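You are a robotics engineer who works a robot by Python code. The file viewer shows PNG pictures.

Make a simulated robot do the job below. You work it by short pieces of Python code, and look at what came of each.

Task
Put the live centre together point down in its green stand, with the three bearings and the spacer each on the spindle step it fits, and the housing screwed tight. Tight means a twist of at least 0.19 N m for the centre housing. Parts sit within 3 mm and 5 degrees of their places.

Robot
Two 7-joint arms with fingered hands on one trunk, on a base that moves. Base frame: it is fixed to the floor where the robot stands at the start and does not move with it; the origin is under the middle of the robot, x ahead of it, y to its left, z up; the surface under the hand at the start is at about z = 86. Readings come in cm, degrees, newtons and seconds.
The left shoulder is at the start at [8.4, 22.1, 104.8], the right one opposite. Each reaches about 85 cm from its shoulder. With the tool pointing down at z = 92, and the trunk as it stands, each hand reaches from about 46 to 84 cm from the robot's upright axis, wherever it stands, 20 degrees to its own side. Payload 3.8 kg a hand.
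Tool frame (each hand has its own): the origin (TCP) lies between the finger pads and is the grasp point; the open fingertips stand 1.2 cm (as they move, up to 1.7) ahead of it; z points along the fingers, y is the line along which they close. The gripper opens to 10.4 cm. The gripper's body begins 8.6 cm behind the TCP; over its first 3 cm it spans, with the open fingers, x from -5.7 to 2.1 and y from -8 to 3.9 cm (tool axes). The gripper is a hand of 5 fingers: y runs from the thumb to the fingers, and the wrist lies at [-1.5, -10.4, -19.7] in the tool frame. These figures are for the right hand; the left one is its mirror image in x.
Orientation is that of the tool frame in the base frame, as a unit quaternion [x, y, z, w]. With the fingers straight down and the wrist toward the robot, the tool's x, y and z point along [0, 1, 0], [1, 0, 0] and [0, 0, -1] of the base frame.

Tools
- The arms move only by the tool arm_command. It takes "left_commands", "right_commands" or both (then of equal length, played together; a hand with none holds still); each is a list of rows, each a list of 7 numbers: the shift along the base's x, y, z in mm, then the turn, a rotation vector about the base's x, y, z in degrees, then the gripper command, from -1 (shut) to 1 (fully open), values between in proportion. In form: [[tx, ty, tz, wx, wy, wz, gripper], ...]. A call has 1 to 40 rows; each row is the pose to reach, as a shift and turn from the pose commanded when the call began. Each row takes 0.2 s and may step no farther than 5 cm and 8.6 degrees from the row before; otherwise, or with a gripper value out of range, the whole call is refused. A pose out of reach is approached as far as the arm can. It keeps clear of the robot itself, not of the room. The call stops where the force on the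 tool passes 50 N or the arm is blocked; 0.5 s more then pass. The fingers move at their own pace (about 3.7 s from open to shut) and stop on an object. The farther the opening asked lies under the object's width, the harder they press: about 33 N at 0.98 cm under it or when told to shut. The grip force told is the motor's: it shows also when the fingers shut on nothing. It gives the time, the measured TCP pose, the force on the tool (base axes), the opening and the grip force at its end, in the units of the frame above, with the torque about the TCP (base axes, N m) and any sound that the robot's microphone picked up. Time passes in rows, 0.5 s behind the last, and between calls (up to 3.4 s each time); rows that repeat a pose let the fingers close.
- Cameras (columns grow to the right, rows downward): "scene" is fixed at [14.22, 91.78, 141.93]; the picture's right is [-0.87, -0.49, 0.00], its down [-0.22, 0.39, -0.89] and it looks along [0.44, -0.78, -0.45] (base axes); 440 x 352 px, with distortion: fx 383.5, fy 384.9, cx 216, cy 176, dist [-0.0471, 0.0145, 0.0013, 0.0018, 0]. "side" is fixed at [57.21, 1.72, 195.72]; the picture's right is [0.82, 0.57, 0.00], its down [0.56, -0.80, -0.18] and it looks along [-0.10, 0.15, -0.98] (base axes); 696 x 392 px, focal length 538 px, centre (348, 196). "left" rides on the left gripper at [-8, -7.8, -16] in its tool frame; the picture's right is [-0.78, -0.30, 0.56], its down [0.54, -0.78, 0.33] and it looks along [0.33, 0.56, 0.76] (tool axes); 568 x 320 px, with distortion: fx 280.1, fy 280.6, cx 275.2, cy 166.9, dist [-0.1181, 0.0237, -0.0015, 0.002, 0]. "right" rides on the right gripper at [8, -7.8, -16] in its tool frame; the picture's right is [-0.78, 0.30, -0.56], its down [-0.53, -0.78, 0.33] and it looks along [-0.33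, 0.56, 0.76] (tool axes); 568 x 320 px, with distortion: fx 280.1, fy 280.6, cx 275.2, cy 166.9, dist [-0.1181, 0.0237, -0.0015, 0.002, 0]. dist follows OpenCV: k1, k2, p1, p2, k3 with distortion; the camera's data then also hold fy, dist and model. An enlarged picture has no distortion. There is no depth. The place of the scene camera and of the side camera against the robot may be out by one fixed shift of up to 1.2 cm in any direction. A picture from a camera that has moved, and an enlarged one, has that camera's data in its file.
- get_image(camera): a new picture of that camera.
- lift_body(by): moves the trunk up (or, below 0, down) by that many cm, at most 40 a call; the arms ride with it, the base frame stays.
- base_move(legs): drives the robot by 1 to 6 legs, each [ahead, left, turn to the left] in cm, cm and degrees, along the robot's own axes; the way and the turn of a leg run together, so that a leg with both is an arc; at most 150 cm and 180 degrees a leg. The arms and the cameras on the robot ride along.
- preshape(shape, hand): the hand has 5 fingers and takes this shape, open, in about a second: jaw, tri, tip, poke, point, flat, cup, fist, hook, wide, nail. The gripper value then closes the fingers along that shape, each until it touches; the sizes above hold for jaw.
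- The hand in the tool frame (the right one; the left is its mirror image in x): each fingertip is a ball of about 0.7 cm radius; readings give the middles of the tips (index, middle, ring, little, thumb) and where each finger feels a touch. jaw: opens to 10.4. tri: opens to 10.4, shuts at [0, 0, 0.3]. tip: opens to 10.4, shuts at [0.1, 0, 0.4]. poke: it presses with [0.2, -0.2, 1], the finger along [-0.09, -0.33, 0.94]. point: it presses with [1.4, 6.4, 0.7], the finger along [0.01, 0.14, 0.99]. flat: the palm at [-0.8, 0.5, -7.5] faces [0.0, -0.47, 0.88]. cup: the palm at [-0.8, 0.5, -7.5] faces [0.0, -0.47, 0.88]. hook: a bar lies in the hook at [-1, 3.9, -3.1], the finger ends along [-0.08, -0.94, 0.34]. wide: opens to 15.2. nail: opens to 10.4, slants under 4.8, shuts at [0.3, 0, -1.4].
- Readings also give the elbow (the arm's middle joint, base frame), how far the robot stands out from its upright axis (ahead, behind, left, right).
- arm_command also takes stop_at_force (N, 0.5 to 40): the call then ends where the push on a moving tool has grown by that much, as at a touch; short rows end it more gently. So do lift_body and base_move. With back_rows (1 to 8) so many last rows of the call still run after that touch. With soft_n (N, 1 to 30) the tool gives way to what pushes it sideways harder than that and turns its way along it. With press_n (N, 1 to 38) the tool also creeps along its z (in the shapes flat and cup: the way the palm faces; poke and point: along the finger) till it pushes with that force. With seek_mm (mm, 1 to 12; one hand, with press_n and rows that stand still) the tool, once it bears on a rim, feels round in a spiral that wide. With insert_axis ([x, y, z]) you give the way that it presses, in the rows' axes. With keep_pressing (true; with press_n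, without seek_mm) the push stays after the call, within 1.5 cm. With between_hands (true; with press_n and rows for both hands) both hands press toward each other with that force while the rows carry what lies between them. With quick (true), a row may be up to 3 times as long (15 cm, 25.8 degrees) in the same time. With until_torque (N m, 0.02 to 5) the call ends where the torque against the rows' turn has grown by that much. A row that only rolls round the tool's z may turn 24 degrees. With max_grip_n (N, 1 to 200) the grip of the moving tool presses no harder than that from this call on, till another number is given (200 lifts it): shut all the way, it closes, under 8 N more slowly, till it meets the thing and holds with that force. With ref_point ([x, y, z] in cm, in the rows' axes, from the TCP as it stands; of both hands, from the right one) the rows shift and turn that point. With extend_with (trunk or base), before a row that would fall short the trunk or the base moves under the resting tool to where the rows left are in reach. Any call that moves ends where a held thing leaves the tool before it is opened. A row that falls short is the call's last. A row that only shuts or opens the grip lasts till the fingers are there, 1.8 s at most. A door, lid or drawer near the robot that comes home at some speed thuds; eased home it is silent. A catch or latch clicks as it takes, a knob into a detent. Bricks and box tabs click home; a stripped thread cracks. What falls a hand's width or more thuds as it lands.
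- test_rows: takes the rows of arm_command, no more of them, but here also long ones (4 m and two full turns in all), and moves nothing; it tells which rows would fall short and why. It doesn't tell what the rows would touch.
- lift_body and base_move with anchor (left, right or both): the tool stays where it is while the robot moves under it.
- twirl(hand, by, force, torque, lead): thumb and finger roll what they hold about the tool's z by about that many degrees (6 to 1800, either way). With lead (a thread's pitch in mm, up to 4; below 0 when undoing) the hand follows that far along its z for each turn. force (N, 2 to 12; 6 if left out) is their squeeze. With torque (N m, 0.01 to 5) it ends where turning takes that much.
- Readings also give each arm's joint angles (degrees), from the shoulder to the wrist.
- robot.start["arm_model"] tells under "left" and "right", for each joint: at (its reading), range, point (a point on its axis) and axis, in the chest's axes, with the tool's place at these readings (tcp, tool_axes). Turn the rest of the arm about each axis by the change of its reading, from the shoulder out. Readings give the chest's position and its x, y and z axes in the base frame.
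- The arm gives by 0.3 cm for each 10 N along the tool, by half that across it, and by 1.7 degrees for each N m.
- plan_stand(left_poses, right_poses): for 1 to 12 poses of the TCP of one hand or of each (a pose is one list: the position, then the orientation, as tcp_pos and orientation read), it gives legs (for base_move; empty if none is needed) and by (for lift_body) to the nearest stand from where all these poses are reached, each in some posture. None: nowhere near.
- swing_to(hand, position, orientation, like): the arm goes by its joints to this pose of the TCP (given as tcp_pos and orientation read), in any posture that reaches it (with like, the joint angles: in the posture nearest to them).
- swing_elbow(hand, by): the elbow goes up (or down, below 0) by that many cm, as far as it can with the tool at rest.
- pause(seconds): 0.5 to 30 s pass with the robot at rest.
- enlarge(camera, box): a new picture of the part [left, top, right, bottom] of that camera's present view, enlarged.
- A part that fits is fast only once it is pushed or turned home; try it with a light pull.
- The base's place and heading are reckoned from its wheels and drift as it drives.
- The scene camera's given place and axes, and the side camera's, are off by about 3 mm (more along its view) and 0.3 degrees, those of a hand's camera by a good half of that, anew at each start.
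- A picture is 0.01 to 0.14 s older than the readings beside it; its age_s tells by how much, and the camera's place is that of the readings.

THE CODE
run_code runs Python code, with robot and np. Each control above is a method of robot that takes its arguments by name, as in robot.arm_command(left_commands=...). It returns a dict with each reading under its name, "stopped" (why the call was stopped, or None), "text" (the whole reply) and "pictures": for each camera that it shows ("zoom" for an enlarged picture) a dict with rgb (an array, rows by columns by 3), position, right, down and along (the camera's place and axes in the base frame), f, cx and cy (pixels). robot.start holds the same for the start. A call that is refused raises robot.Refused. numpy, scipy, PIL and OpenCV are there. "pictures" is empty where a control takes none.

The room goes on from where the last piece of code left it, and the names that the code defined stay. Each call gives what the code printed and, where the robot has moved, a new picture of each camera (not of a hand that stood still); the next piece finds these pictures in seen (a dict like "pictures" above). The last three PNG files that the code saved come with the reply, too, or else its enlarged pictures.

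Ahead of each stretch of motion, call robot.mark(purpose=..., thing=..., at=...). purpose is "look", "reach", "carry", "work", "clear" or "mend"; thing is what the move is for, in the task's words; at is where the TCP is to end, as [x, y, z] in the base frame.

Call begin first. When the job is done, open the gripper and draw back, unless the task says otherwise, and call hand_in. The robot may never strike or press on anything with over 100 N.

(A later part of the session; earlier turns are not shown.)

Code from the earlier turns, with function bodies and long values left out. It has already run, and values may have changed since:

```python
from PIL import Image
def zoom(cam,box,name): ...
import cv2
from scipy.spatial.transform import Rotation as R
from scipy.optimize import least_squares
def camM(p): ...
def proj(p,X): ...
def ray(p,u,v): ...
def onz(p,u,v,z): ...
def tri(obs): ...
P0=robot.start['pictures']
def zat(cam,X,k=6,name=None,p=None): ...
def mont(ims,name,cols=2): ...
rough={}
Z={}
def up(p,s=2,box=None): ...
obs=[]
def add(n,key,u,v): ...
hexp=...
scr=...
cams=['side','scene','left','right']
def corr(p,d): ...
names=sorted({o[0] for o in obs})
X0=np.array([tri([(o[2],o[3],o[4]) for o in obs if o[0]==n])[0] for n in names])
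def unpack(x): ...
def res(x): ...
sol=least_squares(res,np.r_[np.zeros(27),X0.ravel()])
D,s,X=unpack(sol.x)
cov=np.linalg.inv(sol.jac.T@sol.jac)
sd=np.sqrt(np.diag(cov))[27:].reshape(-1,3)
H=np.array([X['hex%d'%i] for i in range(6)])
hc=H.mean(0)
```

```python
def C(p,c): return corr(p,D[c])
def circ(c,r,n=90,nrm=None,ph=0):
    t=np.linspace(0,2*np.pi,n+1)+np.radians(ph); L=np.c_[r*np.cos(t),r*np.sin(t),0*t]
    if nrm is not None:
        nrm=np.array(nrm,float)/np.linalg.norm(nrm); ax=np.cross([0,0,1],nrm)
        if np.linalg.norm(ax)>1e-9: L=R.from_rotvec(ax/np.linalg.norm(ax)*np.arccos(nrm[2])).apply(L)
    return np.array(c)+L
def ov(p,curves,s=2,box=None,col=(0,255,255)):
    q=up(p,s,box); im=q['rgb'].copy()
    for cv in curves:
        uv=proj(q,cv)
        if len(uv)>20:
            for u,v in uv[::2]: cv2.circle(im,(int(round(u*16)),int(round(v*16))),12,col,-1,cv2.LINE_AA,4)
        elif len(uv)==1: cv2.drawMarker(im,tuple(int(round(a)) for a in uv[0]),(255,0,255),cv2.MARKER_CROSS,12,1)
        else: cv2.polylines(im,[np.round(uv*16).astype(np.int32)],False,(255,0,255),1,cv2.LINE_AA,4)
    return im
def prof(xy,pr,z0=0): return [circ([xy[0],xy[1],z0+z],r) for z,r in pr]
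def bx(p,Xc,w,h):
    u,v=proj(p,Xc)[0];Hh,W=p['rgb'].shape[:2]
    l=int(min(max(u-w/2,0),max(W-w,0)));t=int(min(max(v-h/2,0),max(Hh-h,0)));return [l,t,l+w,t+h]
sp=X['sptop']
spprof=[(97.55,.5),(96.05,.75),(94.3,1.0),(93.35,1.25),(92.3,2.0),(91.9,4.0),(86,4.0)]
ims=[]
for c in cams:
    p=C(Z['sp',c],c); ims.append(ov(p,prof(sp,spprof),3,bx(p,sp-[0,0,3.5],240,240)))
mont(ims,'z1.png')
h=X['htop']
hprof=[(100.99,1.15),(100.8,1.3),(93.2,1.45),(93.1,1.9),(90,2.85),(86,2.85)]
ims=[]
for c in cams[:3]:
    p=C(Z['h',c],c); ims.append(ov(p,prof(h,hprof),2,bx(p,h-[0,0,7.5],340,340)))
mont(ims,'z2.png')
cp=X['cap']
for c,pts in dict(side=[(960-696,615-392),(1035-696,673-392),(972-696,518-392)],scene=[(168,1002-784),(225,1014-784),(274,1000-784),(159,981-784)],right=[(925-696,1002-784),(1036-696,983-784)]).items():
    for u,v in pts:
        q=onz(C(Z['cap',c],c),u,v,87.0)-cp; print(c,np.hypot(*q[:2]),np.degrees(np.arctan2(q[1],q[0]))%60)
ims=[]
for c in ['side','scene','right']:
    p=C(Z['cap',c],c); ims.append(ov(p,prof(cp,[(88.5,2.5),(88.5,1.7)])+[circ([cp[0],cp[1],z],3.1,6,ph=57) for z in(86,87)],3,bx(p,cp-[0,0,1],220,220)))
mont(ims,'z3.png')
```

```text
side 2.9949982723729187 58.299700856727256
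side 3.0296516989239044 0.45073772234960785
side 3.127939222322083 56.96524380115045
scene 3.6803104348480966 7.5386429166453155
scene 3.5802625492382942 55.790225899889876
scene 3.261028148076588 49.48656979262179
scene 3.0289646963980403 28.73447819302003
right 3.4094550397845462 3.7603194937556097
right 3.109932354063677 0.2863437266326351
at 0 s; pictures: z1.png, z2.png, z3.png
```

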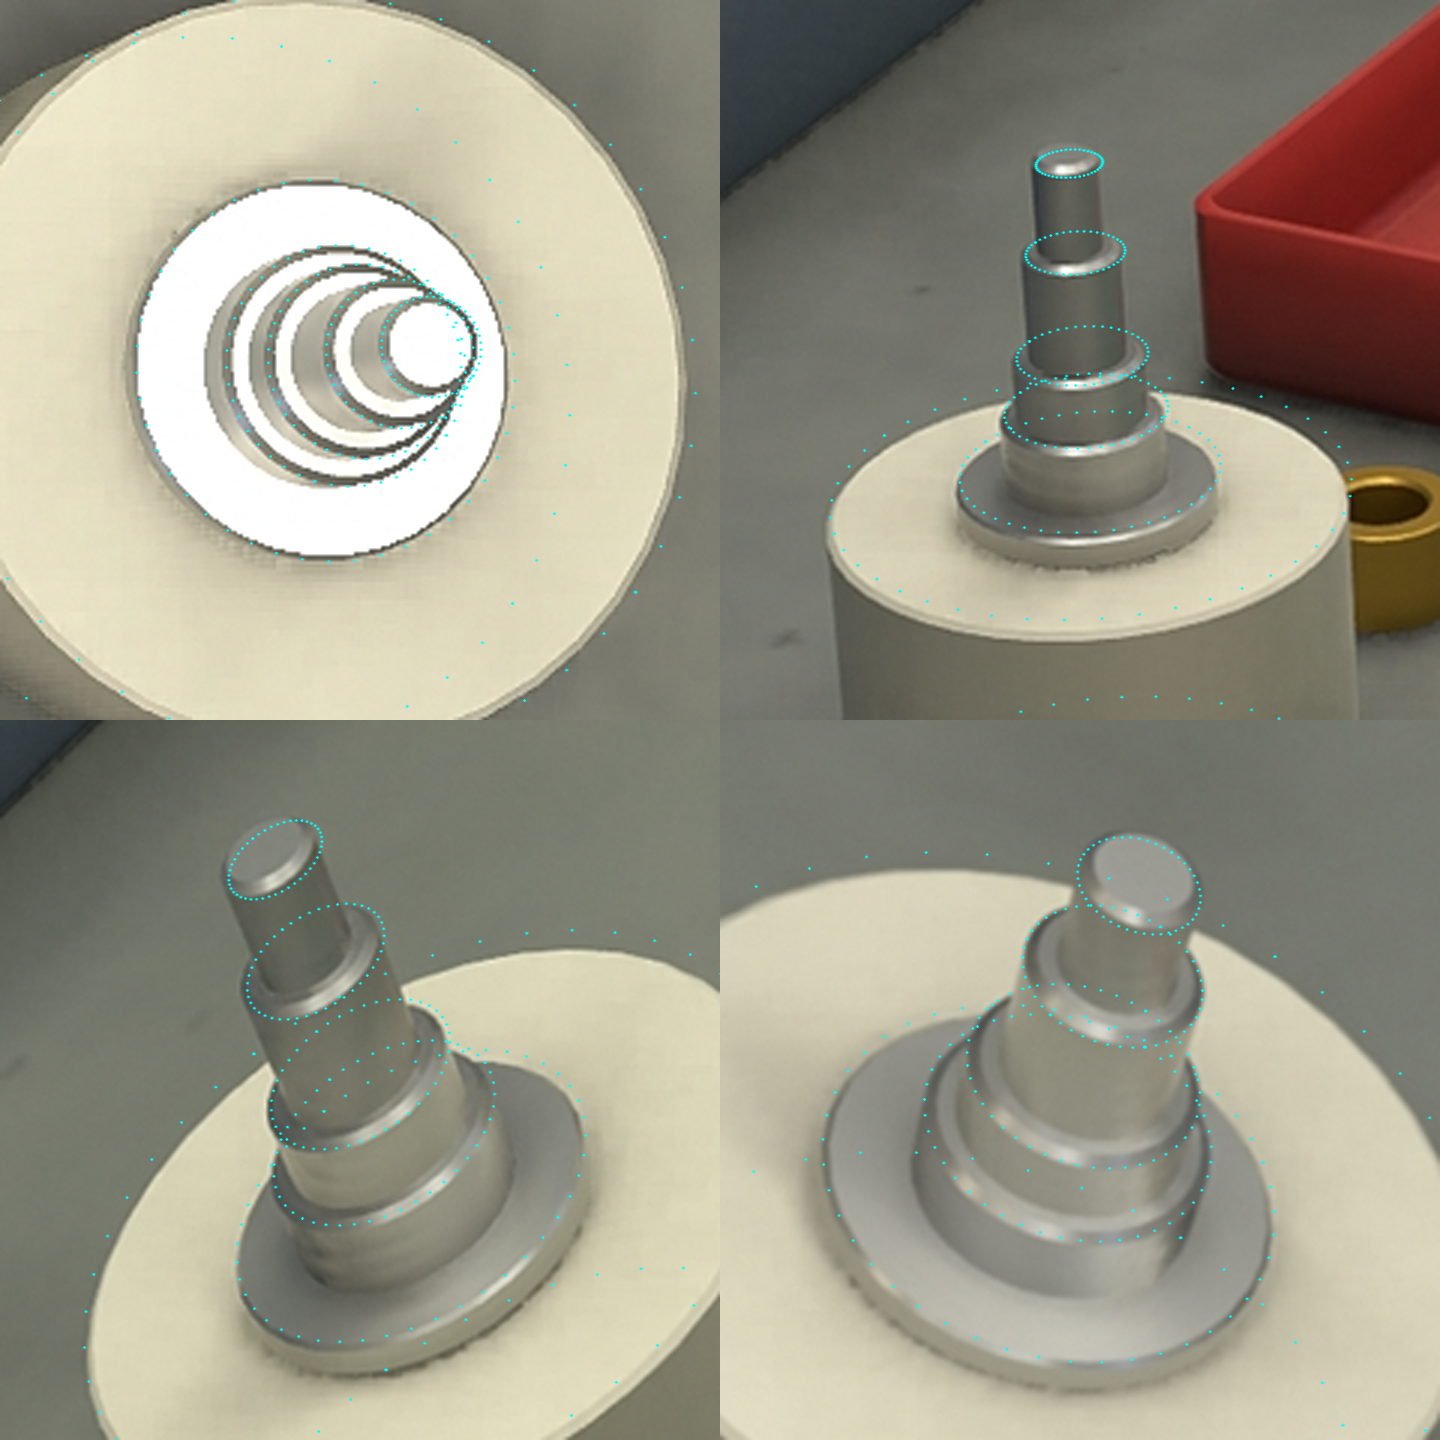

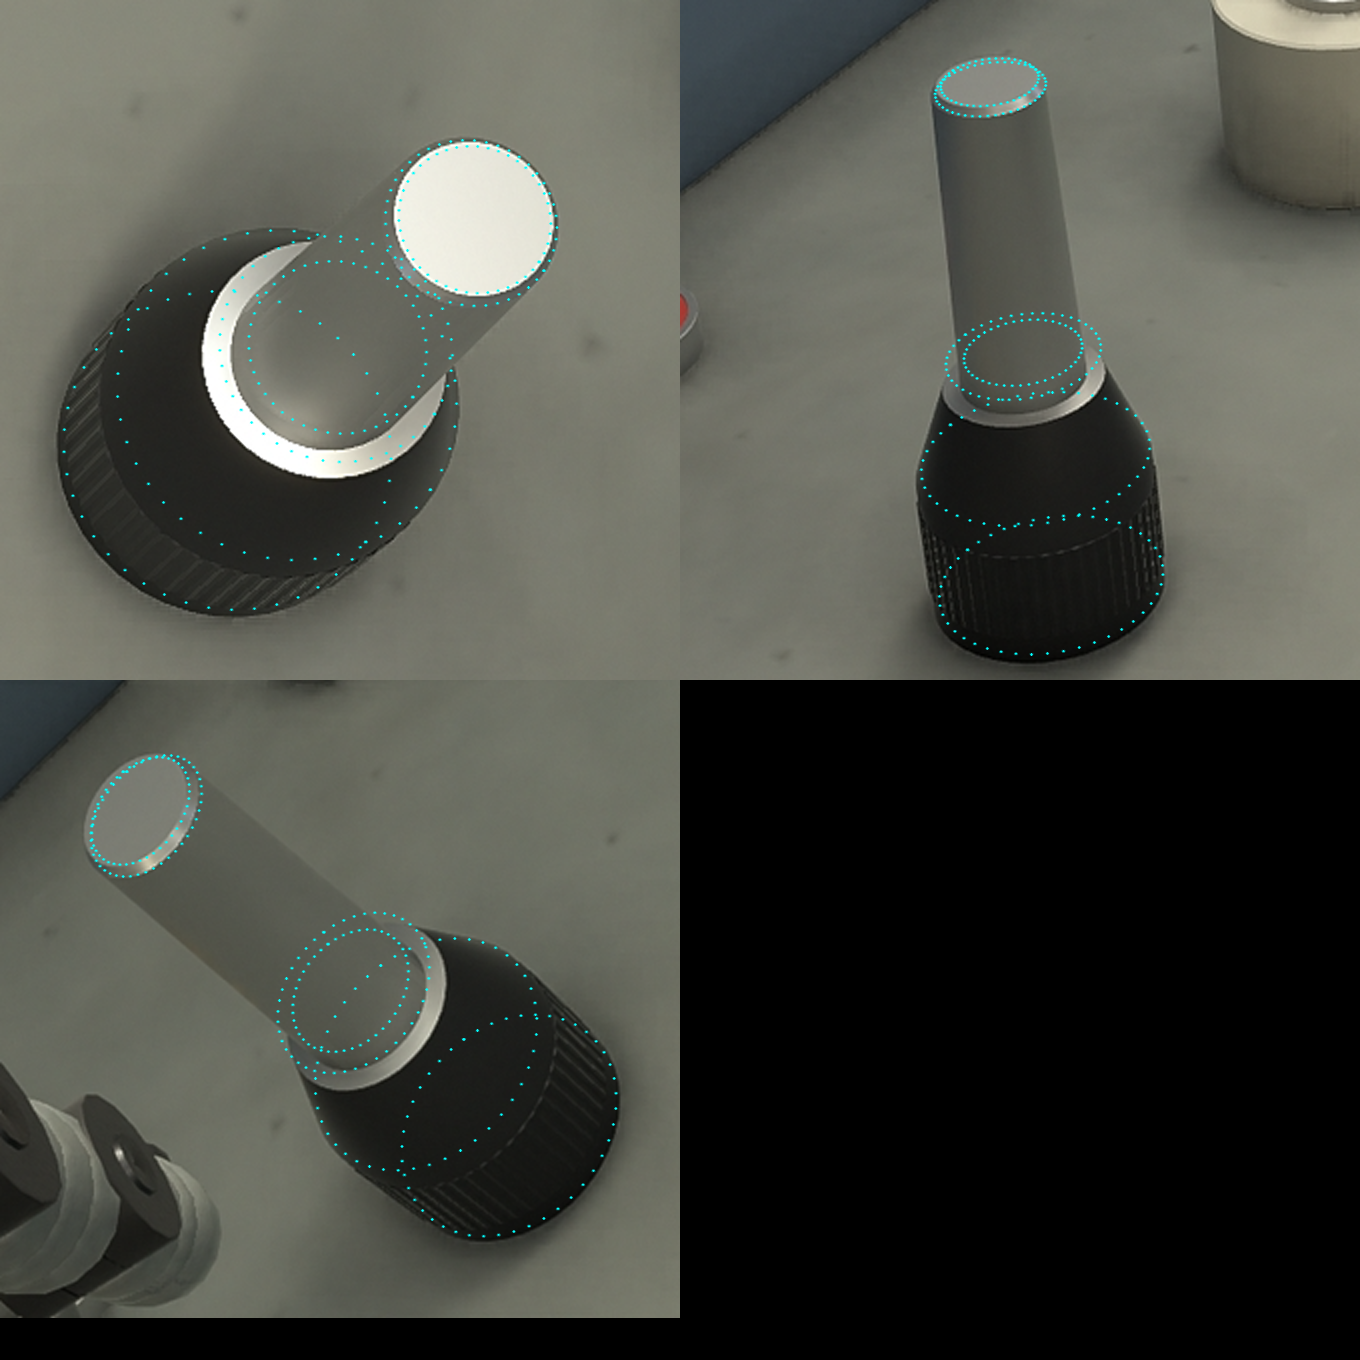

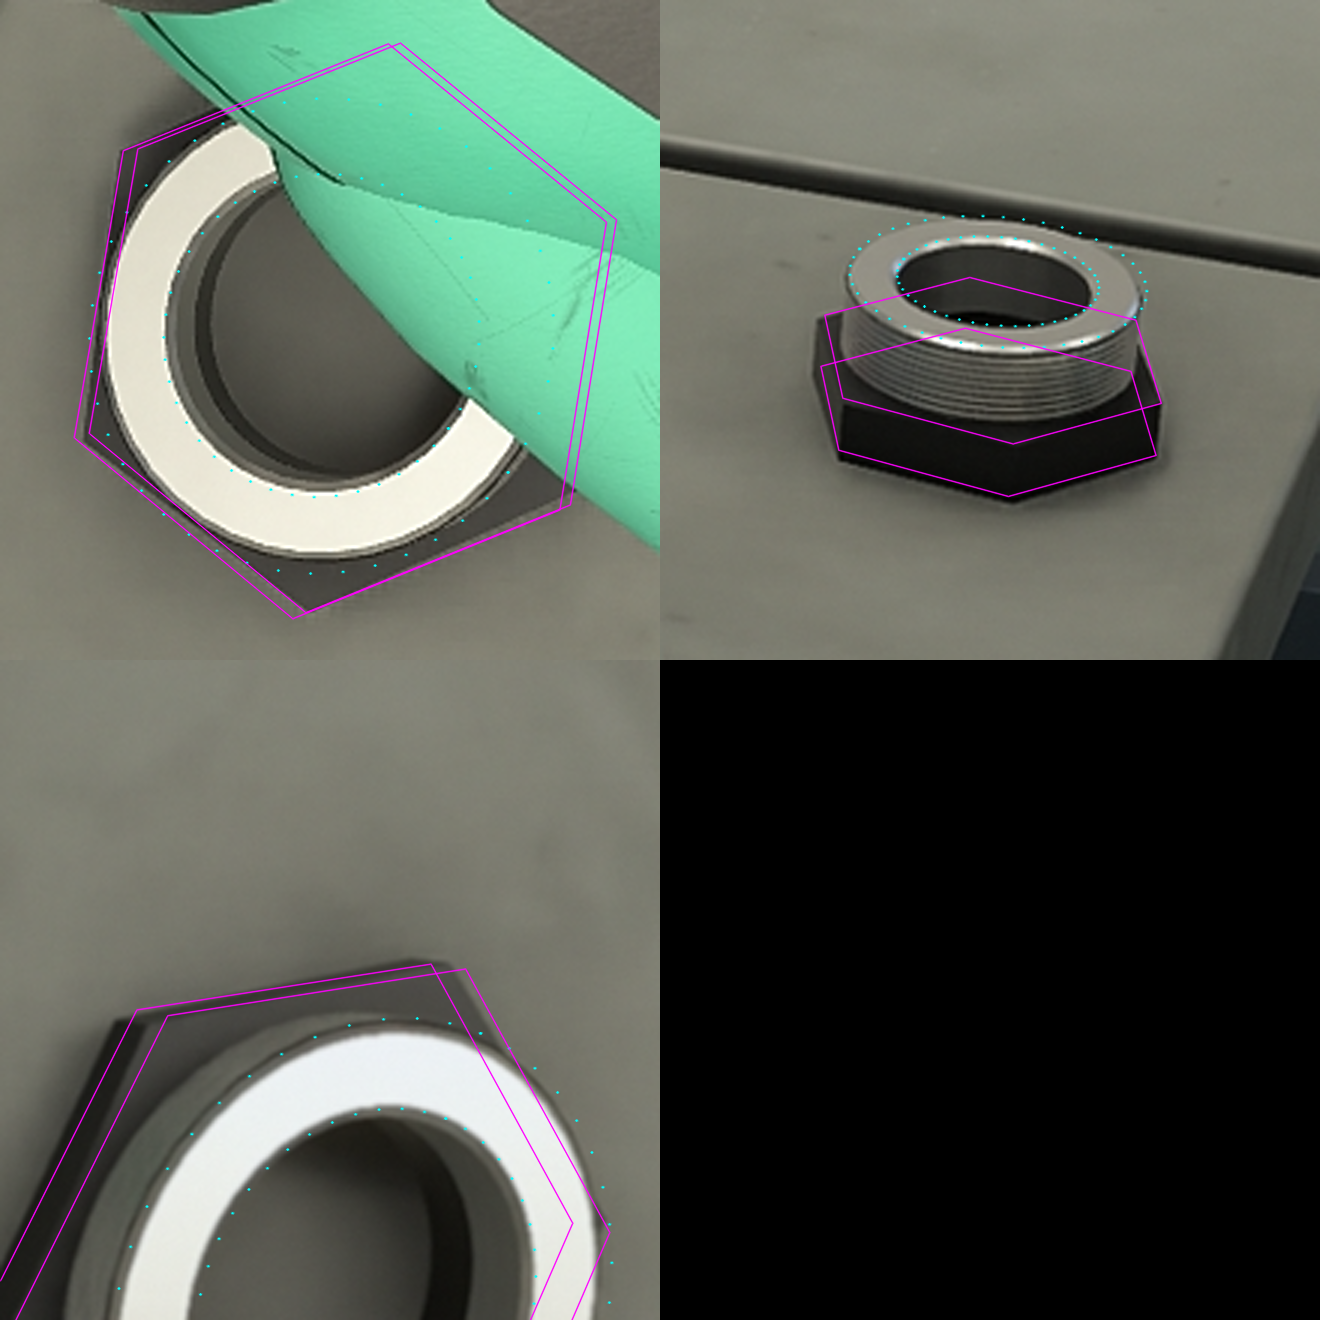

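```python
S=C(P0['side'],'side')
ps=C(Z['red','side'],'side')
w1,w2=onz(ps,547,0,85.9),onz(ps,367,390,85.9);print('wall',w1,w2,np.degrees(np.arctan2(*(w1-w2)[1::-1])), np.cross((w1-w2)/np.linalg.norm(w1-w2),X['red']-w2))
print('edge',onz(S,232,338,85.9),onz(S,388,55,85.9))
print('tray',[onz(S,u,v,89) for u,v in [(399,324),(449,353),(428,392),(363,388)]])
print('collet',onz(S,482,8,99),onz(S,470,35,87),onz(S,558,10,90))
print('base',onz(S,297,160,25),onz(S,305,185,60))
ims=[];ims2=[]
dims=dict(red=(2.35,1.27,1.1),yel=(1.75,1.02,.95),spacer=(1.35,.77,1.75),small=(1.1,.52,1.2))
for n,(ro,ri,hh) in dims.items():
    for c,L in(('side',ims),('scene',ims2)):
        p=C(Z[n,c],c); L.append(ov(p,prof(X[n],[(0,ro),(0,ri),(-hh,ro)],X[n][2]),3,bx(p,X[n]-[0,0,.5],170,170)))
mont(ims+ims2,'z1.png',4)
L=np.array(robot.start['left_tcp_pos']);Rr=np.array(robot.start['right_tcp_pos'])
a=zat('scene',L+[0,0,4],3,p=P0['scene']);b=zat('scene',L+[6,2,1],6,p=P0['scene']);c=zat('scene',L+[-6,0,1],6,p=P0['scene']);d=zat('scene',Rr+[0,0,4],5,p=P0['scene'])
mont([up(i,1.5) for i in (a,b,c,d)],'z2.png')
```

```text
wall [86.791 46.485 85.9  ] [88.657 31.385 85.9  ] 97.04475259255598 [1.082 0.134 3.982]
edge [ 44.03  -18.665  85.9  ] [35.394 48.4   85.9  ]
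tray [array([69.131,  2.525, 89.   ]), array([79.973,  3.569, 89.   ]), array([80.628, -4.653, 89.   ]), array([ 70.196, -11.128,  89.   ])]
collet [47.518 61.434 99.   ] [47.544 62.049 87.   ] [60.048 76.042 90.   ]
base [19.377 27.348 25.   ] [32.868 17.789 60.   ]
at 0 s; pictures: z2.png
```

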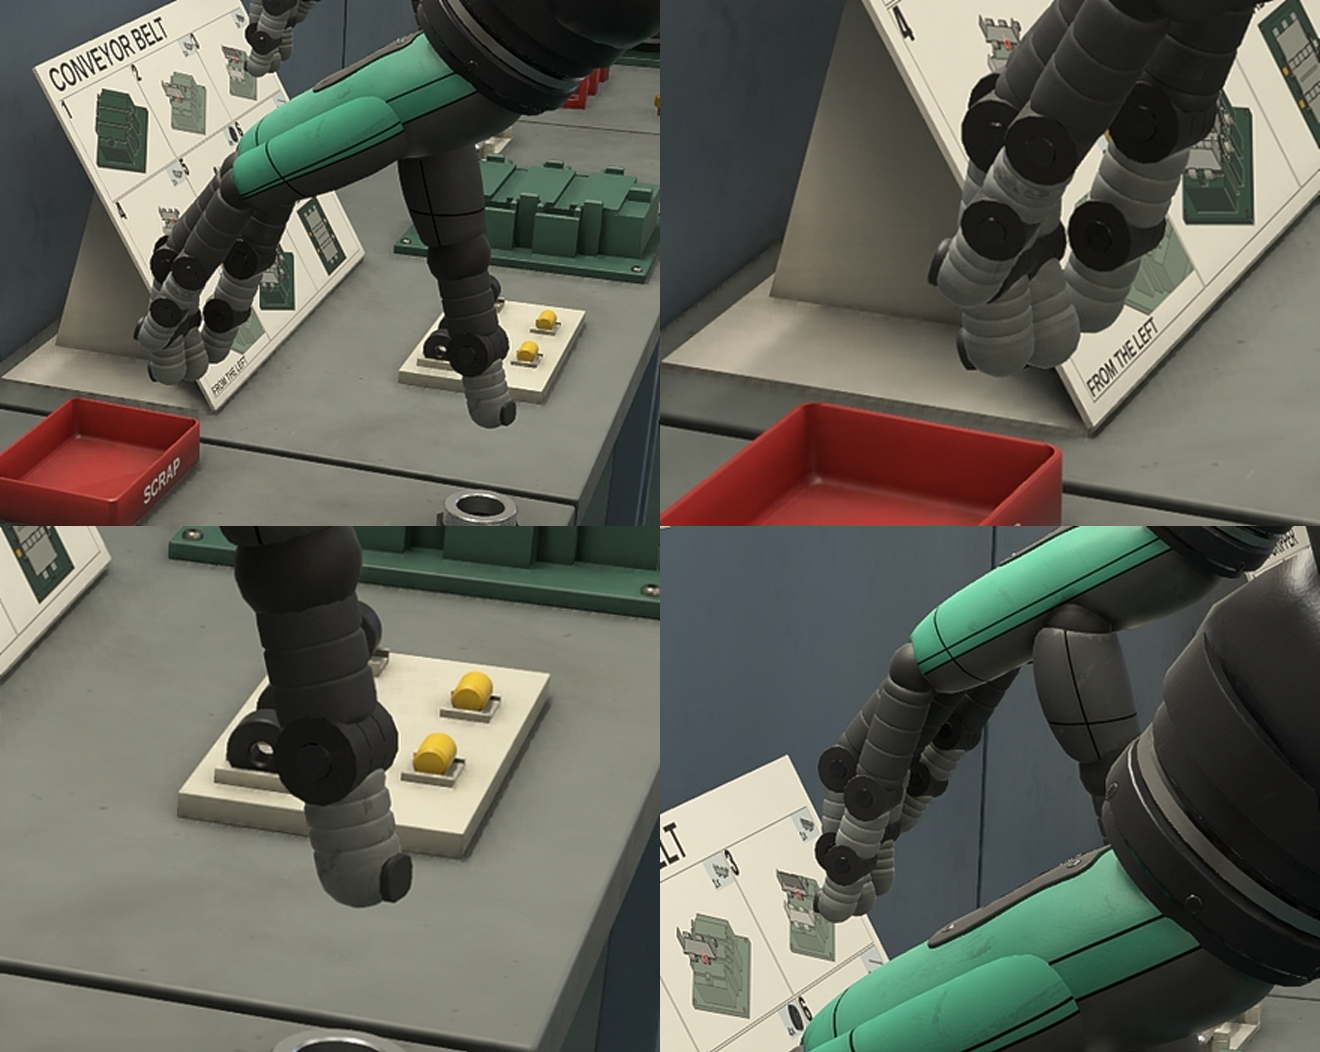

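View /workdir/runs/start0/z1.png

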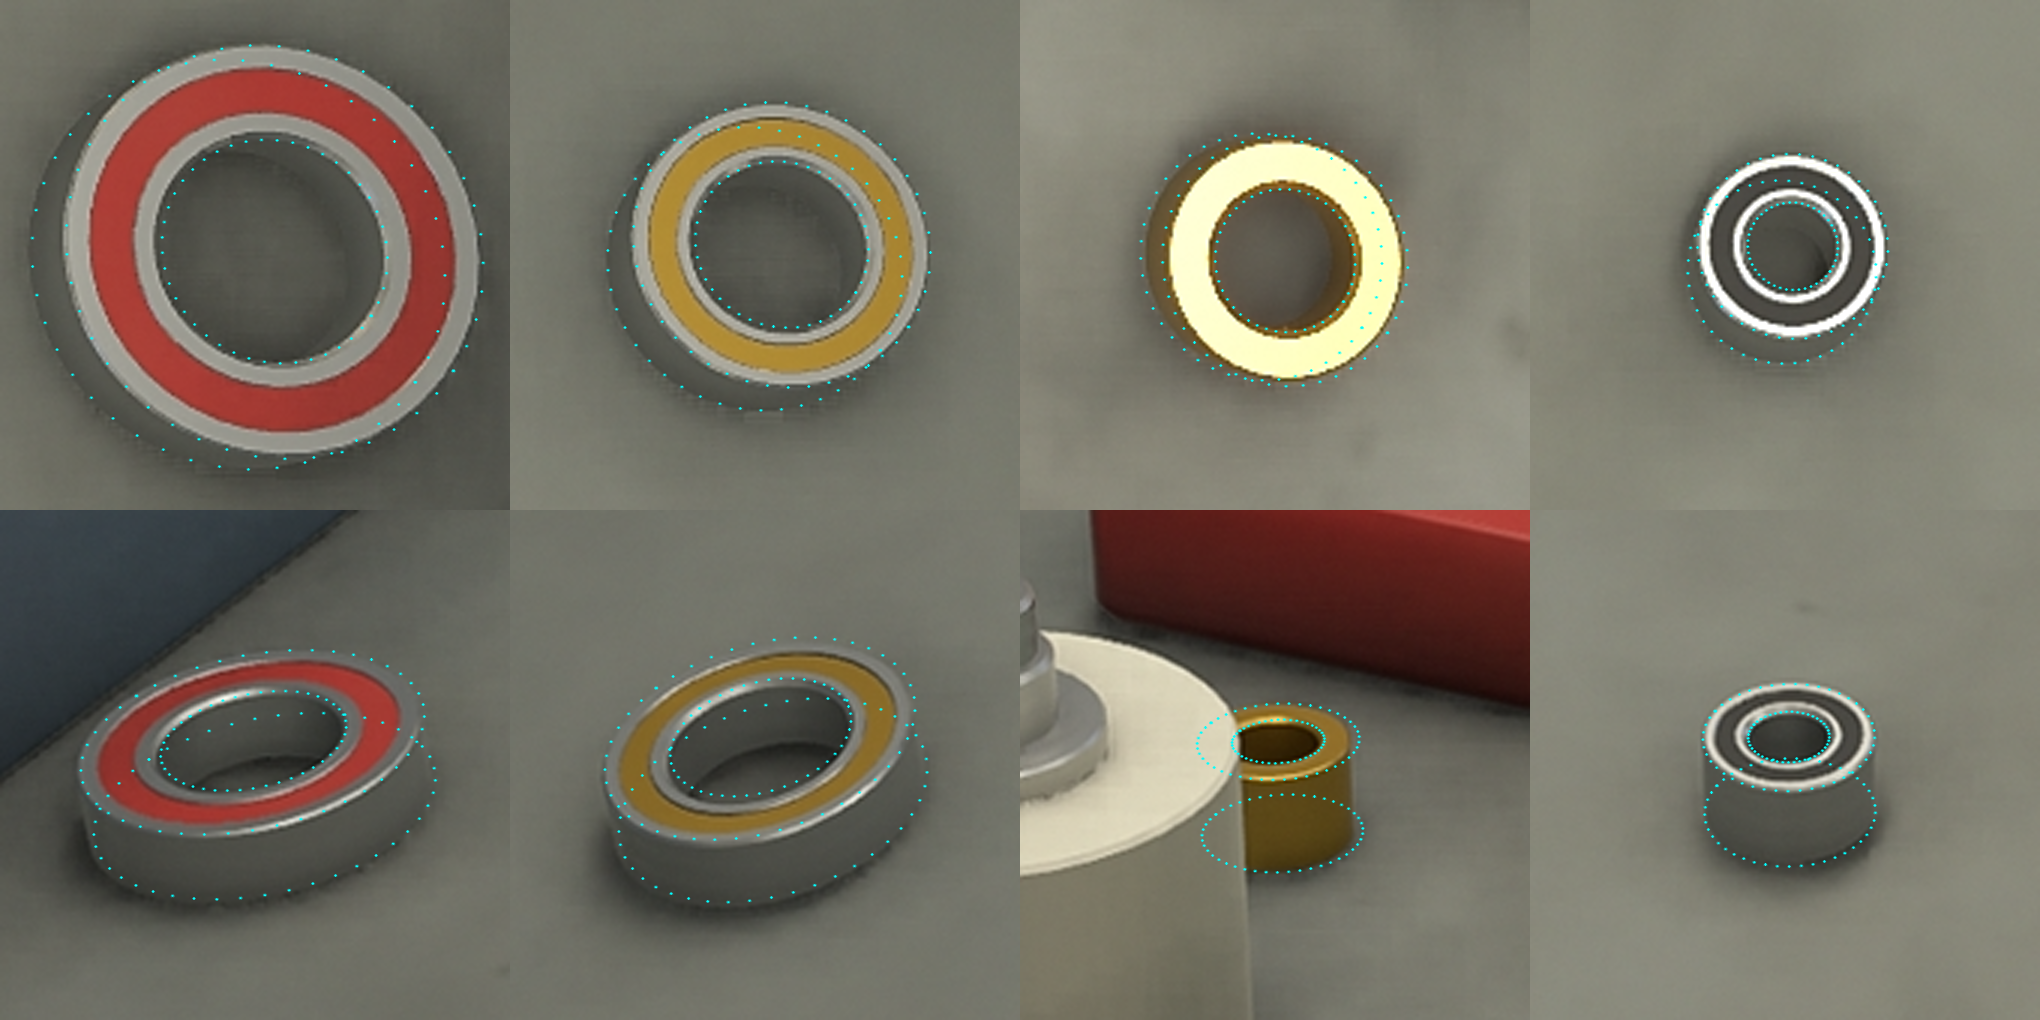

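```python
R0=R.from_matrix(np.array([[0,1,0],[1,0,0],[0,0,-1]]).T)
def ori(yaw,pitch=0,roll=0): return R.from_euler('z',yaw,degrees=True)*R.from_euler('y',-pitch,degrees=True)*R.from_euler('x',roll,degrees=True)*R0
def pose(p,yaw,pitch=0): return [float(a) for a in list(p)+list(ori(yaw,pitch).as_quat())]
st=robot.start
def row_to(hand,p,o,g=0,s=None):
    s=s or st
    return [float(a) for a in list((np.array(p)-s[hand+'_tcp_pos'])*10)+list((o*R.from_quat(s[hand+'_orientation']).inv()).as_rotvec(degrees=True))+[g]]
T=dict(cap=(48,-10.8,87.6),stand=(54.3,8.5,92),standhi=(54.3,8.5,112),sp=(72.4,16.8,95),red=(84,36.7,87.1),yel=(70.3,51.2,87.1),spacer=(72.8,8.3,87.3),small=(51.4,30.7,87.1),h=(66.1,38.9,99))
for hand,ns in(('right',['cap','stand','standhi','sp','spacer']),('left',['stand','standhi','sp','red','yel','spacer','small','h'])):
    for n in ns:
        for yaw in(-30,0,30):
            r=robot.test_rows(**{hand+'_commands':[row_to(hand,T[n],ori(yaw))]})
            print(hand,n,yaw,r['text'][:330].replace('\n',' | '))
print(robot.plan_stand(left_poses=[pose(T['red'],10)])['text'])
```

```text
e): [[59.0, 11.9, 111.6], [60.0, 10.5, 111.5], [60.8, 9.0, 111.9], [61.4, 7.6, 113.8], [49.2, 5.5, 111.8]]
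right sp -30 right hand would fall short: row 1 (row 1: joint 2 at its end (1 is at the shoulder); short by 11.3 cm and 10.0 degrees; no clear posture reaches the last pose from here; it does with the base 20.0 cm ahead and 0.0 to the left; with extend_with the robot looks for a place from which the rows are in reach) | right fingertips at the
right sp 0 right hand would fall short: row 1 (row 1: joint 2 at its end (1 is at the shoulder); short by 6.8 cm and 0.0 degrees; no clear posture reaches the last pose from here; it does with the base 7.1 cm ahead and 7.1 to the left; it does with the tool turned by [21.0, -21.0, 0.0] degrees about the base axes; with extend_with the robo
right sp 30 right hand would fall short: row 1 (row 1: joint 2 at its end (1 is at the shoulder); short by 5.0 cm and 4.0 degrees; no clear posture reaches the last pose from here; it does with the base 10.0 cm ahead and 0.0 to the left; it does with the tool turned by [15.0, -26.0, 0.0] degrees about the base axes; with extend_with the rob
right spacer -30 right hand would fall short: row 1 (row 1: joint 2 at its end (1 is at the shoulder); short by 3.6 cm and 3.0 degrees; the last pose is in reach with the trunk moved by -10.0 cm; with extend_with the robot looks for a place from which the rows are in reach) | right fingertips at the last pose, as now bent (base frame): [[78.1, 5.9
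right spacer 0 every row is in reach | right fingertips at the last pose, as now bent (base frame): [[78.6, 8.9, 86.9], [78.7, 7.2, 86.8], [78.7, 5.5, 87.2], [78.5, 4.0, 89.1], [66.9, 8.3, 87.1]]
right spacer 30 every row is in reach | right fingertips at the last pose, as now bent (base frame): [[77.5, 11.7, 86.9], [78.5, 10.3, 86.8], [79.3, 8.8, 87.2], [79.9, 7.4, 89.1], [67.7, 5.3, 87.1]]
left stand -30 every row is in reach | left fingertips at the last pose, as now bent (base frame): [[59.0, 5.1, 91.7], [59.9, 6.5, 91.6], [60.9, 7.9, 92.0], [61.4, 9.4, 93.9], [49.2, 11.5, 91.8]]
left stand 0 every row is in reach | left fingertips at the last pose, as now bent (base frame): [[60.1, 7.9, 91.7], [60.2, 9.6, 91.6], [60.3, 11.3, 92.0], [60.0, 12.8, 93.9], [48.4, 8.5, 91.8]]
left stand 30 every row is in reach | left fingertips at the last pose, as now bent (base frame): [[59.6, 10.9, 91.7], [58.8, 12.4, 91.6], [58.1, 13.9, 92.0], [57.1, 15.1, 93.9], [49.2, 5.6, 91.8]]
left standhi -30 every row is in reach | left fingertips at the last pose, as now bent (base frame): [[59.0, 5.1, 111.7], [59.9, 6.5, 111.6], [60.9, 7.9, 112.0], [61.4, 9.4, 113.9], [49.2, 11.5, 111.8]]
left standhi 0 every row is in reach | left fingertips at the last pose, as now bent (base frame): [[60.1, 7.9, 111.7], [60.2, 9.6, 111.6], [60.3, 11.3, 112.0], [60.0, 12.8, 113.9], [48.4, 8.5, 111.8]]
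left standhi 30 left hand would fall short: row 1 (row 1: joint 2 at its end (1 is at the shoulder); short by 3.3 cm and 3.0 degrees; another posture of the arm reaches the last pose; with extend_with the robot looks for a place from which the rows are in reach) | left fingertips at the last pose, as now bent (base frame): [[59.6, 10.9, 111.7], [
left sp -30 every row is in reach | left fingertips at the last pose, as now bent (base frame): [[77.1, 13.4, 94.7], [78.0, 14.8, 94.6], [79.0, 16.2, 95.0], [79.5, 17.7, 96.9], [67.3, 19.8, 94.8]]
left sp 0 every row is in reach | left fingertips at the last pose, as now bent (base frame): [[78.2, 16.2, 94.7], [78.3, 17.9, 94.6], [78.4, 19.6, 95.0], [78.1, 21.1, 96.9], [66.5, 16.8, 94.8]]
left sp 30 left hand would fall short: row 1 (row 1: joint 2 at its end (1 is at the shoulder); short by 4.6 cm and 3.0 degrees; another posture of the arm reaches the last pose; with extend_with the robot looks for a place from which the rows are in reach) | left fingertips at the last pose, as now bent (base frame): [[77.7, 19.2, 94.7], [7
left red -30 left hand would fall short: row 1 (row 1: joint 2 at its end (1 is at the shoulder); short by 10.7 cm and 6.0 degrees; no clear posture reaches the last pose from here; it does with the base 20.0 cm ahead and 0.0 to the left; with extend_with the robot looks for a place from which the rows are in reach) | left fingertips at the la
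left red 0 left hand would fall short: row 1 (row 1: joint 2 at its end (1 is at the shoulder); short by 8.1 cm and 0.0 degrees; no clear posture reaches the last pose from here; it does with the base 10.0 cm ahead and 0.0 to the left; with extend_with the robot looks for a place from which the rows are in reach) | left fingertips at the las
left red 30 left hand would fall short: row 1 (row 1: joint 1, 2 at its end (1 is at the shoulder); short by 8.3 cm and 5.0 degrees; no clear posture reaches the last pose from here; it does with the base 10.0 cm ahead and 0.0 to the left; with extend_with the robot looks for a place from which the rows are in reach) | left fingertips at the 
left yel -30 left hand would fall short: row 1 (row 1: joint 5 at its end (1 is at the shoulder); short by 2.4 cm and 2.0 degrees; the last pose is in reach with the trunk moved by -10.0 cm; with extend_with the robot looks for a place from which the rows are in reach) | left fingertips at the last pose, as now bent (base frame): [[75.0, 47.8,
left yel 0 every row is in reach | left fingertips at the last pose, as now bent (base frame): [[76.1, 50.6, 86.8], [76.2, 52.3, 86.7], [76.3, 54.0, 87.1], [76.0, 55.5, 89.0], [64.4, 51.2, 86.9]]
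left yel 30 every row is in reach | left fingertips at the last pose, as now bent (base frame): [[75.6, 53.6, 86.8], [74.8, 55.1, 86.7], [74.1, 56.6, 87.1], [73.1, 57.8, 89.0], [65.2, 48.3, 86.9]]
left spacer -30 left hand would fall short: row 1 (row 1: joint 1, 2 at its end (1 is at the shoulder); short by 4.6 cm and 3.0 degrees; another posture of the arm reaches the last pose; with extend_with the robot looks for a place from which the rows are in reach) | left fingertips at the last pose, as now bent (base frame): [[77.5, 4.9, 87.0], 
left spacer 0 left hand would fall short: row 1 (row 1: joint 1, 2 at its end (1 is at the shoulder); short by 6.5 cm and 0.0 degrees; another posture of the arm reaches the last pose; with extend_with the robot looks for a place from which the rows are in reach) | left fingertips at the last pose, as now bent (base frame): [[78.6, 7.7, 87.0], 
left spacer 30 left hand would fall short: row 1 (row 1: joint 2 at its end (1 is at the shoulder); short by 10.8 cm and 6.0 degrees; another posture of the arm reaches the last pose; with extend_with the robot looks for a place from which the rows are in reach) | left fingertips at the last pose, as now bent (base frame): [[78.1, 10.7, 87.0], [
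left small -30 every row is in reach | left fingertips at the last pose, as now bent (base frame): [[56.1, 27.3, 86.8], [57.0, 28.7, 86.7], [58.0, 30.1, 87.1], [58.5, 31.6, 89.0], [46.3, 33.7, 86.9]]
left small 0 every row is in reach | left fingertips at the last pose, as now bent (base frame): [[57.2, 30.1, 86.8], [57.3, 31.8, 86.7], [57.4, 33.5, 87.1], [57.1, 35.0, 89.0], [45.5, 30.7, 86.9]]
left small 30 every row is in reach | left fingertips at the last pose, as now bent (base frame): [[56.7, 33.1, 86.8], [55.9, 34.6, 86.7], [55.2, 36.1, 87.1], [54.2, 37.3, 89.0], [46.3, 27.8, 86.9]]
left h -30 every row is in reach | left fingertips at the last pose, as now bent (base frame): [[70.8, 35.5, 98.7], [71.7, 36.9, 98.6], [72.7, 38.3, 99.0], [73.2, 39.8, 100.9], [61.0, 41.9, 98.8]]
left h 0 every row is in reach | left fingertips at the last pose, as now bent (base frame): [[71.9, 38.3, 98.7], [72.0, 40.0, 98.6], [72.1, 41.7, 99.0], [71.8, 43.2, 100.9], [60.2, 38.9, 98.8]]
left h 30 every row is in reach | left fingertips at the last pose, as now bent (base frame): [[71.4, 41.3, 98.7], [70.6, 42.8, 98.6], [69.9, 44.3, 99.0], [68.9, 45.5, 100.9], [61.0, 36.0, 98.8]]
legs: [[15.0, 0.0, 0.0]]
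by: -10.0
at 0 s; pictures: scene, side
```

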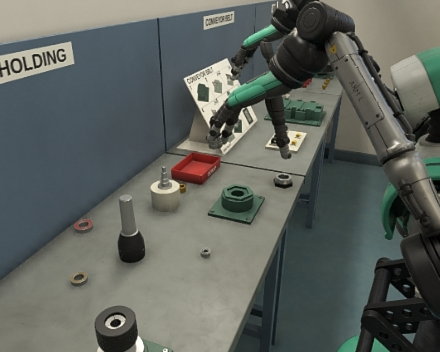

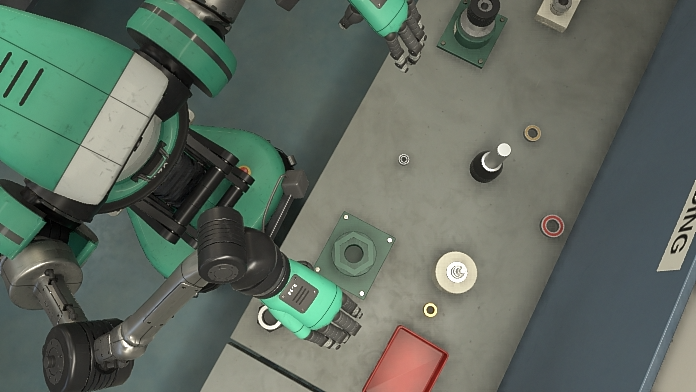

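```python
from scipy.interpolate import PchipInterpolator, CubicSpline
from scipy.spatial.transform import Slerp
AM=robot.start['arm_model']
def fk(hand,q):
    m=AM[hand];Rm=np.eye(3);t=np.zeros(3);pts=[]
    for i in range(7):
        a=np.array(m['axis'][i]);p=np.array(m['point'][i]);pts.append(Rm@p+t)
        Ri=R.from_rotvec(a/np.linalg.norm(a)*np.radians(q[i]-m['at'][i])).as_matrix()
        t=t+Rm@(p-Ri@p);Rm=Rm@Ri
    return Rm@m['tcp']+t,Rm@np.array(m['tool_axes']).T,np.array(pts)
def G(gap): return float(np.clip(gap/5.2-1,-1,1))
grip={'left':1.0,'right':1.0}
st=dict(robot.start)
def tp(h): return np.array(st[h+'_tcp_pos'])
def to(h): return R.from_quat(st[h+'_orientation'])
def ypr(h): return (to(h)*R0.inv()).as_euler('ZYX',degrees=True)
def upd(r,h=None,pr=True):
    st.update({k:v for k,v in r.items() if k!='pictures'})
    if pr:
        oth={'left':'right_','right':'left_',None:'zzz'}[h]
        print('\n'.join(l for l in r['text'].split('\n') if not l.startswith((oth,'chest axes','stands','trunk travel'))))
        for k in([h] if h else ['left','right']): print(k,'ypr',ypr(k))
    return r
def path(h,wps,v=3.6,w=7.0,n=None,gfrac=(0,.8),g=None):
    """wps: [(pos,ori or None)]; smooth eased path from the present pose"""
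    p0,o0=tp(h),to(h);Ps=[p0];Os=[o0]
    for p,o in wps: Ps.append(np.array(p,float));Os.append(o if o is not None else Os[-1])
    Ps=np.array(Ps);rv=np.array([(o*o0.inv()).as_rotvec(degrees=True) for o in Os])
    seg=np.array([max(np.linalg.norm(Ps[i+1]-Ps[i])/v,np.degrees((Os[i+1]*Os[i].inv()).magnitude())/w,.05) for i in range(len(wps))])
    s=np.r_[0,np.cumsum(seg)];f=PchipInterpolator(s,np.c_[(Ps-p0)*10,rv])
    N=n or int(np.ceil(s[-1]+2))
    while True:
        wt=np.minimum(1,np.minimum(np.arange(1,N+1)/2.6,np.arange(N,0,-1)/3.2));u=np.cumsum(wt)/wt.sum()
        rows=f(u*s[-1]);d=np.diff(np.vstack([np.zeros(6),rows]),axis=0)
        if np.linalg.norm(d[:,:3],axis=1).max()<48 and np.linalg.norm(d[:,3:],axis=1).max()<8.4: break
        N+=1
    g0=grip[h];g=g0 if g is None else g
    gs=g0+(g-g0)*np.clip((np.arange(1,N+1)/N-gfrac[0])/(gfrac[1]-gfrac[0]),0,1)
    return np.c_[rows,gs].round(3).tolist()
def run(h,rows,pr=True,**kw):
    r=robot.arm_command(**{h+'_commands':rows},**kw);grip[h]=rows[-1][6];return upd(r,h,pr)
def test(h,rows): 
    t=robot.test_rows(**{h+'_commands':rows})['text'].split('\n')[0];print(len(rows),t);return t.startswith('every')
def both(lw,rw,lk={},rk={}):
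    n=max(len(path('left',lw,**lk)),len(path('right',rw,**rk)))
    return path('left',lw,n=n,**lk),path('right',rw,n=n,**rk)
def run2(l,r_,**kw):
    r=robot.arm_command(left_commands=l,right_commands=r_,**kw);grip['left']=l[-1][6];grip['right']=r_[-1][6];return upd(r)
def mark(pu,th,at): robot.mark(purpose=pu,thing=th,at=[float(a) for a in at])
for y in(0,10,20,30):
    test('right',path('right',[((48,-10.6,88.1),ori(y)),((48,-10.6,95),ori(y)),((54.3,8.7,95),ori(y+10)),((54.3,8.7,92.7),ori(y+10))]))
print(robot.plan_stand(left_poses=[pose(T['red'],70),pose(T['stand'],-20),pose((54.3,8.5,115),-20),pose(T['yel'],10),pose(T['small'],0)],right_poses=[pose(T['spacer'],10),pose((54.3,8.5,101),30)])['text'])
for nm,o in dict(knee1=[('side',190,148),('scene',383,263)],).items(): print(nm,tri([(C(P0[c],c),u,v) for c,u,v in o]))
a=zoom('scene',[230,220,440,352],'z1.png');b=zoom('side',[100,110,340,290],'z2.png')
```

```text
31 every row is in reach
31 every row is in reach
31 every row is in reach
31 every row is in reach
legs: [[15.0, -7.5, 0.0]]
by: -10.0
knee1 (array([13.541,  7.679, 82.187]), [np.float64(1.79), np.float64(1.79)])
at 0 s; pictures: scene, side, z1.png, z2.png
```

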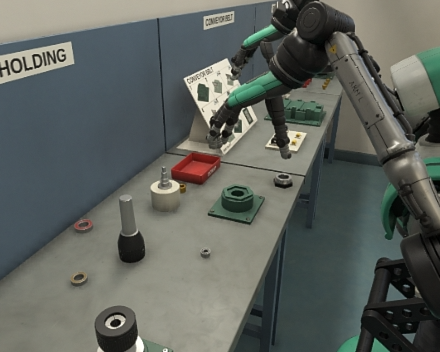

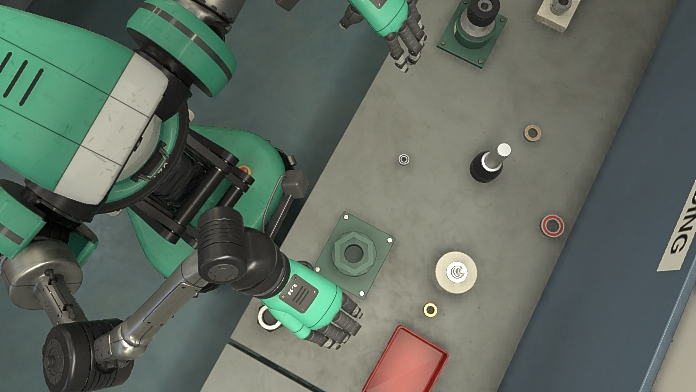

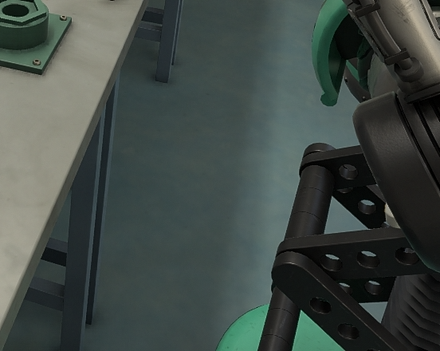

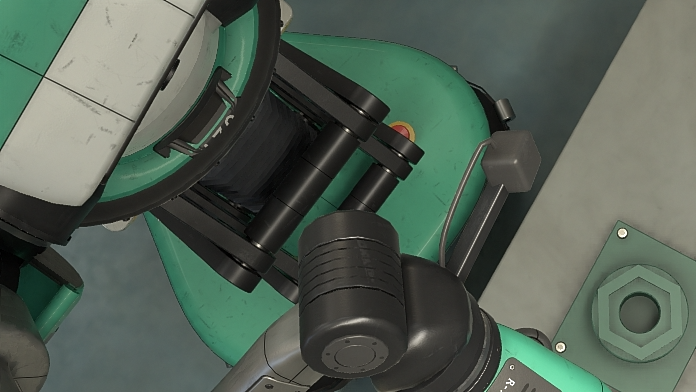

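```python
capc=np.array([48.08,-10.78,88.4])
o=ori(15); tgt=capc-o.apply([-.2,0,0]); tgt[2]=88.05
mark('reach','live centre cap',tgt)
upd(robot.preshape(shape='tri',hand='right'),'right')
rows=path('right',[((tgt[0]+.5,tgt[1]+1,100),ori(13)),((tgt[0],tgt[1],91.5),o)],g=G(7.0))
if test('right',rows): r=run('right',rows)
```

```text
clock: 0.9
right_tcp_pos: [54.71, -0.53, 119.67]
right_orientation: [0.707, 0.707, 0.0, 0.0]
right_wrist_force: [0.1, 0.4, -1.1]
right_ft_torque: [-0.01, 0.02, 0.01]
right_finger_gap: 10.22
right_gripper_force: 0.0
right_shape: tri
right_fingertips: [[0.85, 5.77, 0.27], [-0.9, 5.98, 0.4], [-2.47, -0.8, -5.01], [-3.58, -1.04, -5.56], [0.02, -5.94, 0.23]]
right_joint angles: [131.9, 12.5, -63.9, 72.0, -107.7, 109.0, -125.7]
right_elbow: [33.54, -26.09, 119.19]
robot x, y, heading: [-0.3, -0.18, -0.0]
chest position: [4.49, 0.05, 105.87]
right ypr [0. 0. 0.]
11 every row is in reach
clock: 3.7
right_tcp_pos: [48.06, -10.75, 91.33]
right_orientation: [0.608, 0.794, -0.002, 0.001]
right_wrist_force: [0.4, 0.3, 0.3]
right_ft_torque: [-0.02, 0.03, 0.0]
right_finger_gap: 7.05
right_gripper_force: 0.1
right_shape: tri
right_fingertips: [[1.0, 4.27, 0.43], [-0.9, 4.19, 0.35], [-2.47, -0.62, -5.52], [-3.65, -0.75, -6.22], [0.01, -4.29, 0.25]]
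right_joint angles: [106.1, 57.2, -78.9, 130.7, -113.3, 79.5, -120.6]
right_elbow: [26.63, -44.98, 105.72]
right joints allow a turn about the tool's z of: [320.0, -30.0]
robot x, y, heading: [-0.3, -0.18, -0.0]
chest position: [4.49, 0.02, 105.95]
right ypr [15.114  0.112 -0.23 ]
at 4 s; pictures: scene, right, side
```

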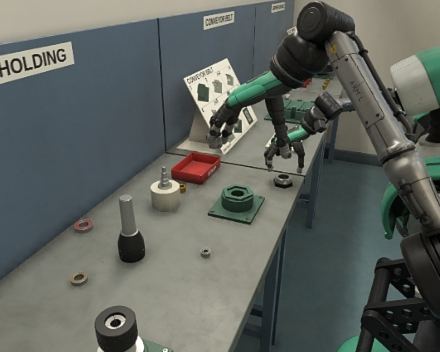

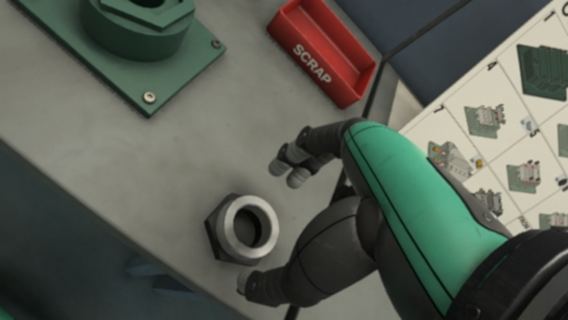

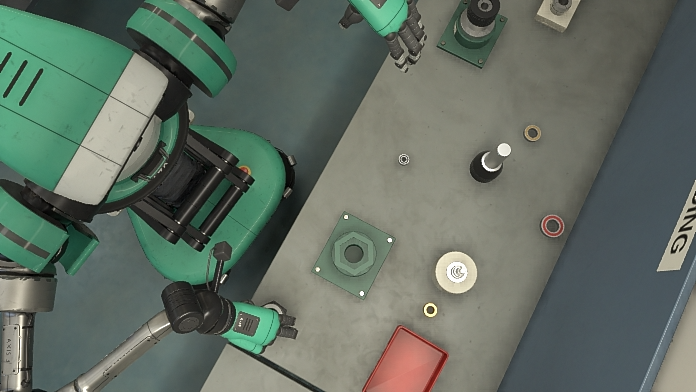

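```python
def zbox(cam,u,v,k):
    h,w=P0[cam]['rgb'].shape[:2];bw,bh=w/k,h/k
    l=min(max(u-bw/2,0),w-bw); t=min(max(v-bh/2,0),h-bh)
    return robot.enlarge(camera=cam,box=[int(round(l)),int(round(t)),int(round(l+bw)),int(round(t+bh))])['pictures']['zoom']
# corrections kept in each camera's own axes
DL={c:np.r_[camM(P0[c])@D[c][:3],camM(P0[c])@D[c][3:]] for c in cams}
def corrL(p,d): M=camM(p).T;return corr(p,np.r_[M@d[:3],M@d[3:]])
def C(p,c): return corrL(p,DL[c])
A1=zbox('right',243,228,3.5);A2=zbox('right',182,70,3.5);A3=zbox('scene',283,168,6);A4=zbox('right',285,165,4)
cv=prof(capc,[(88.4,2.45),(88.4,1.7)])+[circ([capc[0],capc[1],z],3.1,6,ph=57.5) for z in(85.85,86.85)]
ft=tp('right')+to('right').apply(np.array(st['right_fingertips']))
def balls(p,ft,r=.7): return [circ(f,r,40,nrm=f-p['position']) for f in ft]
mont([ov(C(A1,'right'),cv,2)],'z1.png',1)
mont([ov(C(A2,'right'),[X['scr00'][None],X['scr10'][None]],2)],'z2.png',1)
mont([ov(C(A3,'scene'),cv+balls(A3,ft[[0,1,4]]),2),ov(C(A4,'right'),balls(A4,ft[[0,1,4]]),1.5)],'z3.png',2)
```

```text
at 4 s; pictures: z1.png, z2.png, z3.png
```

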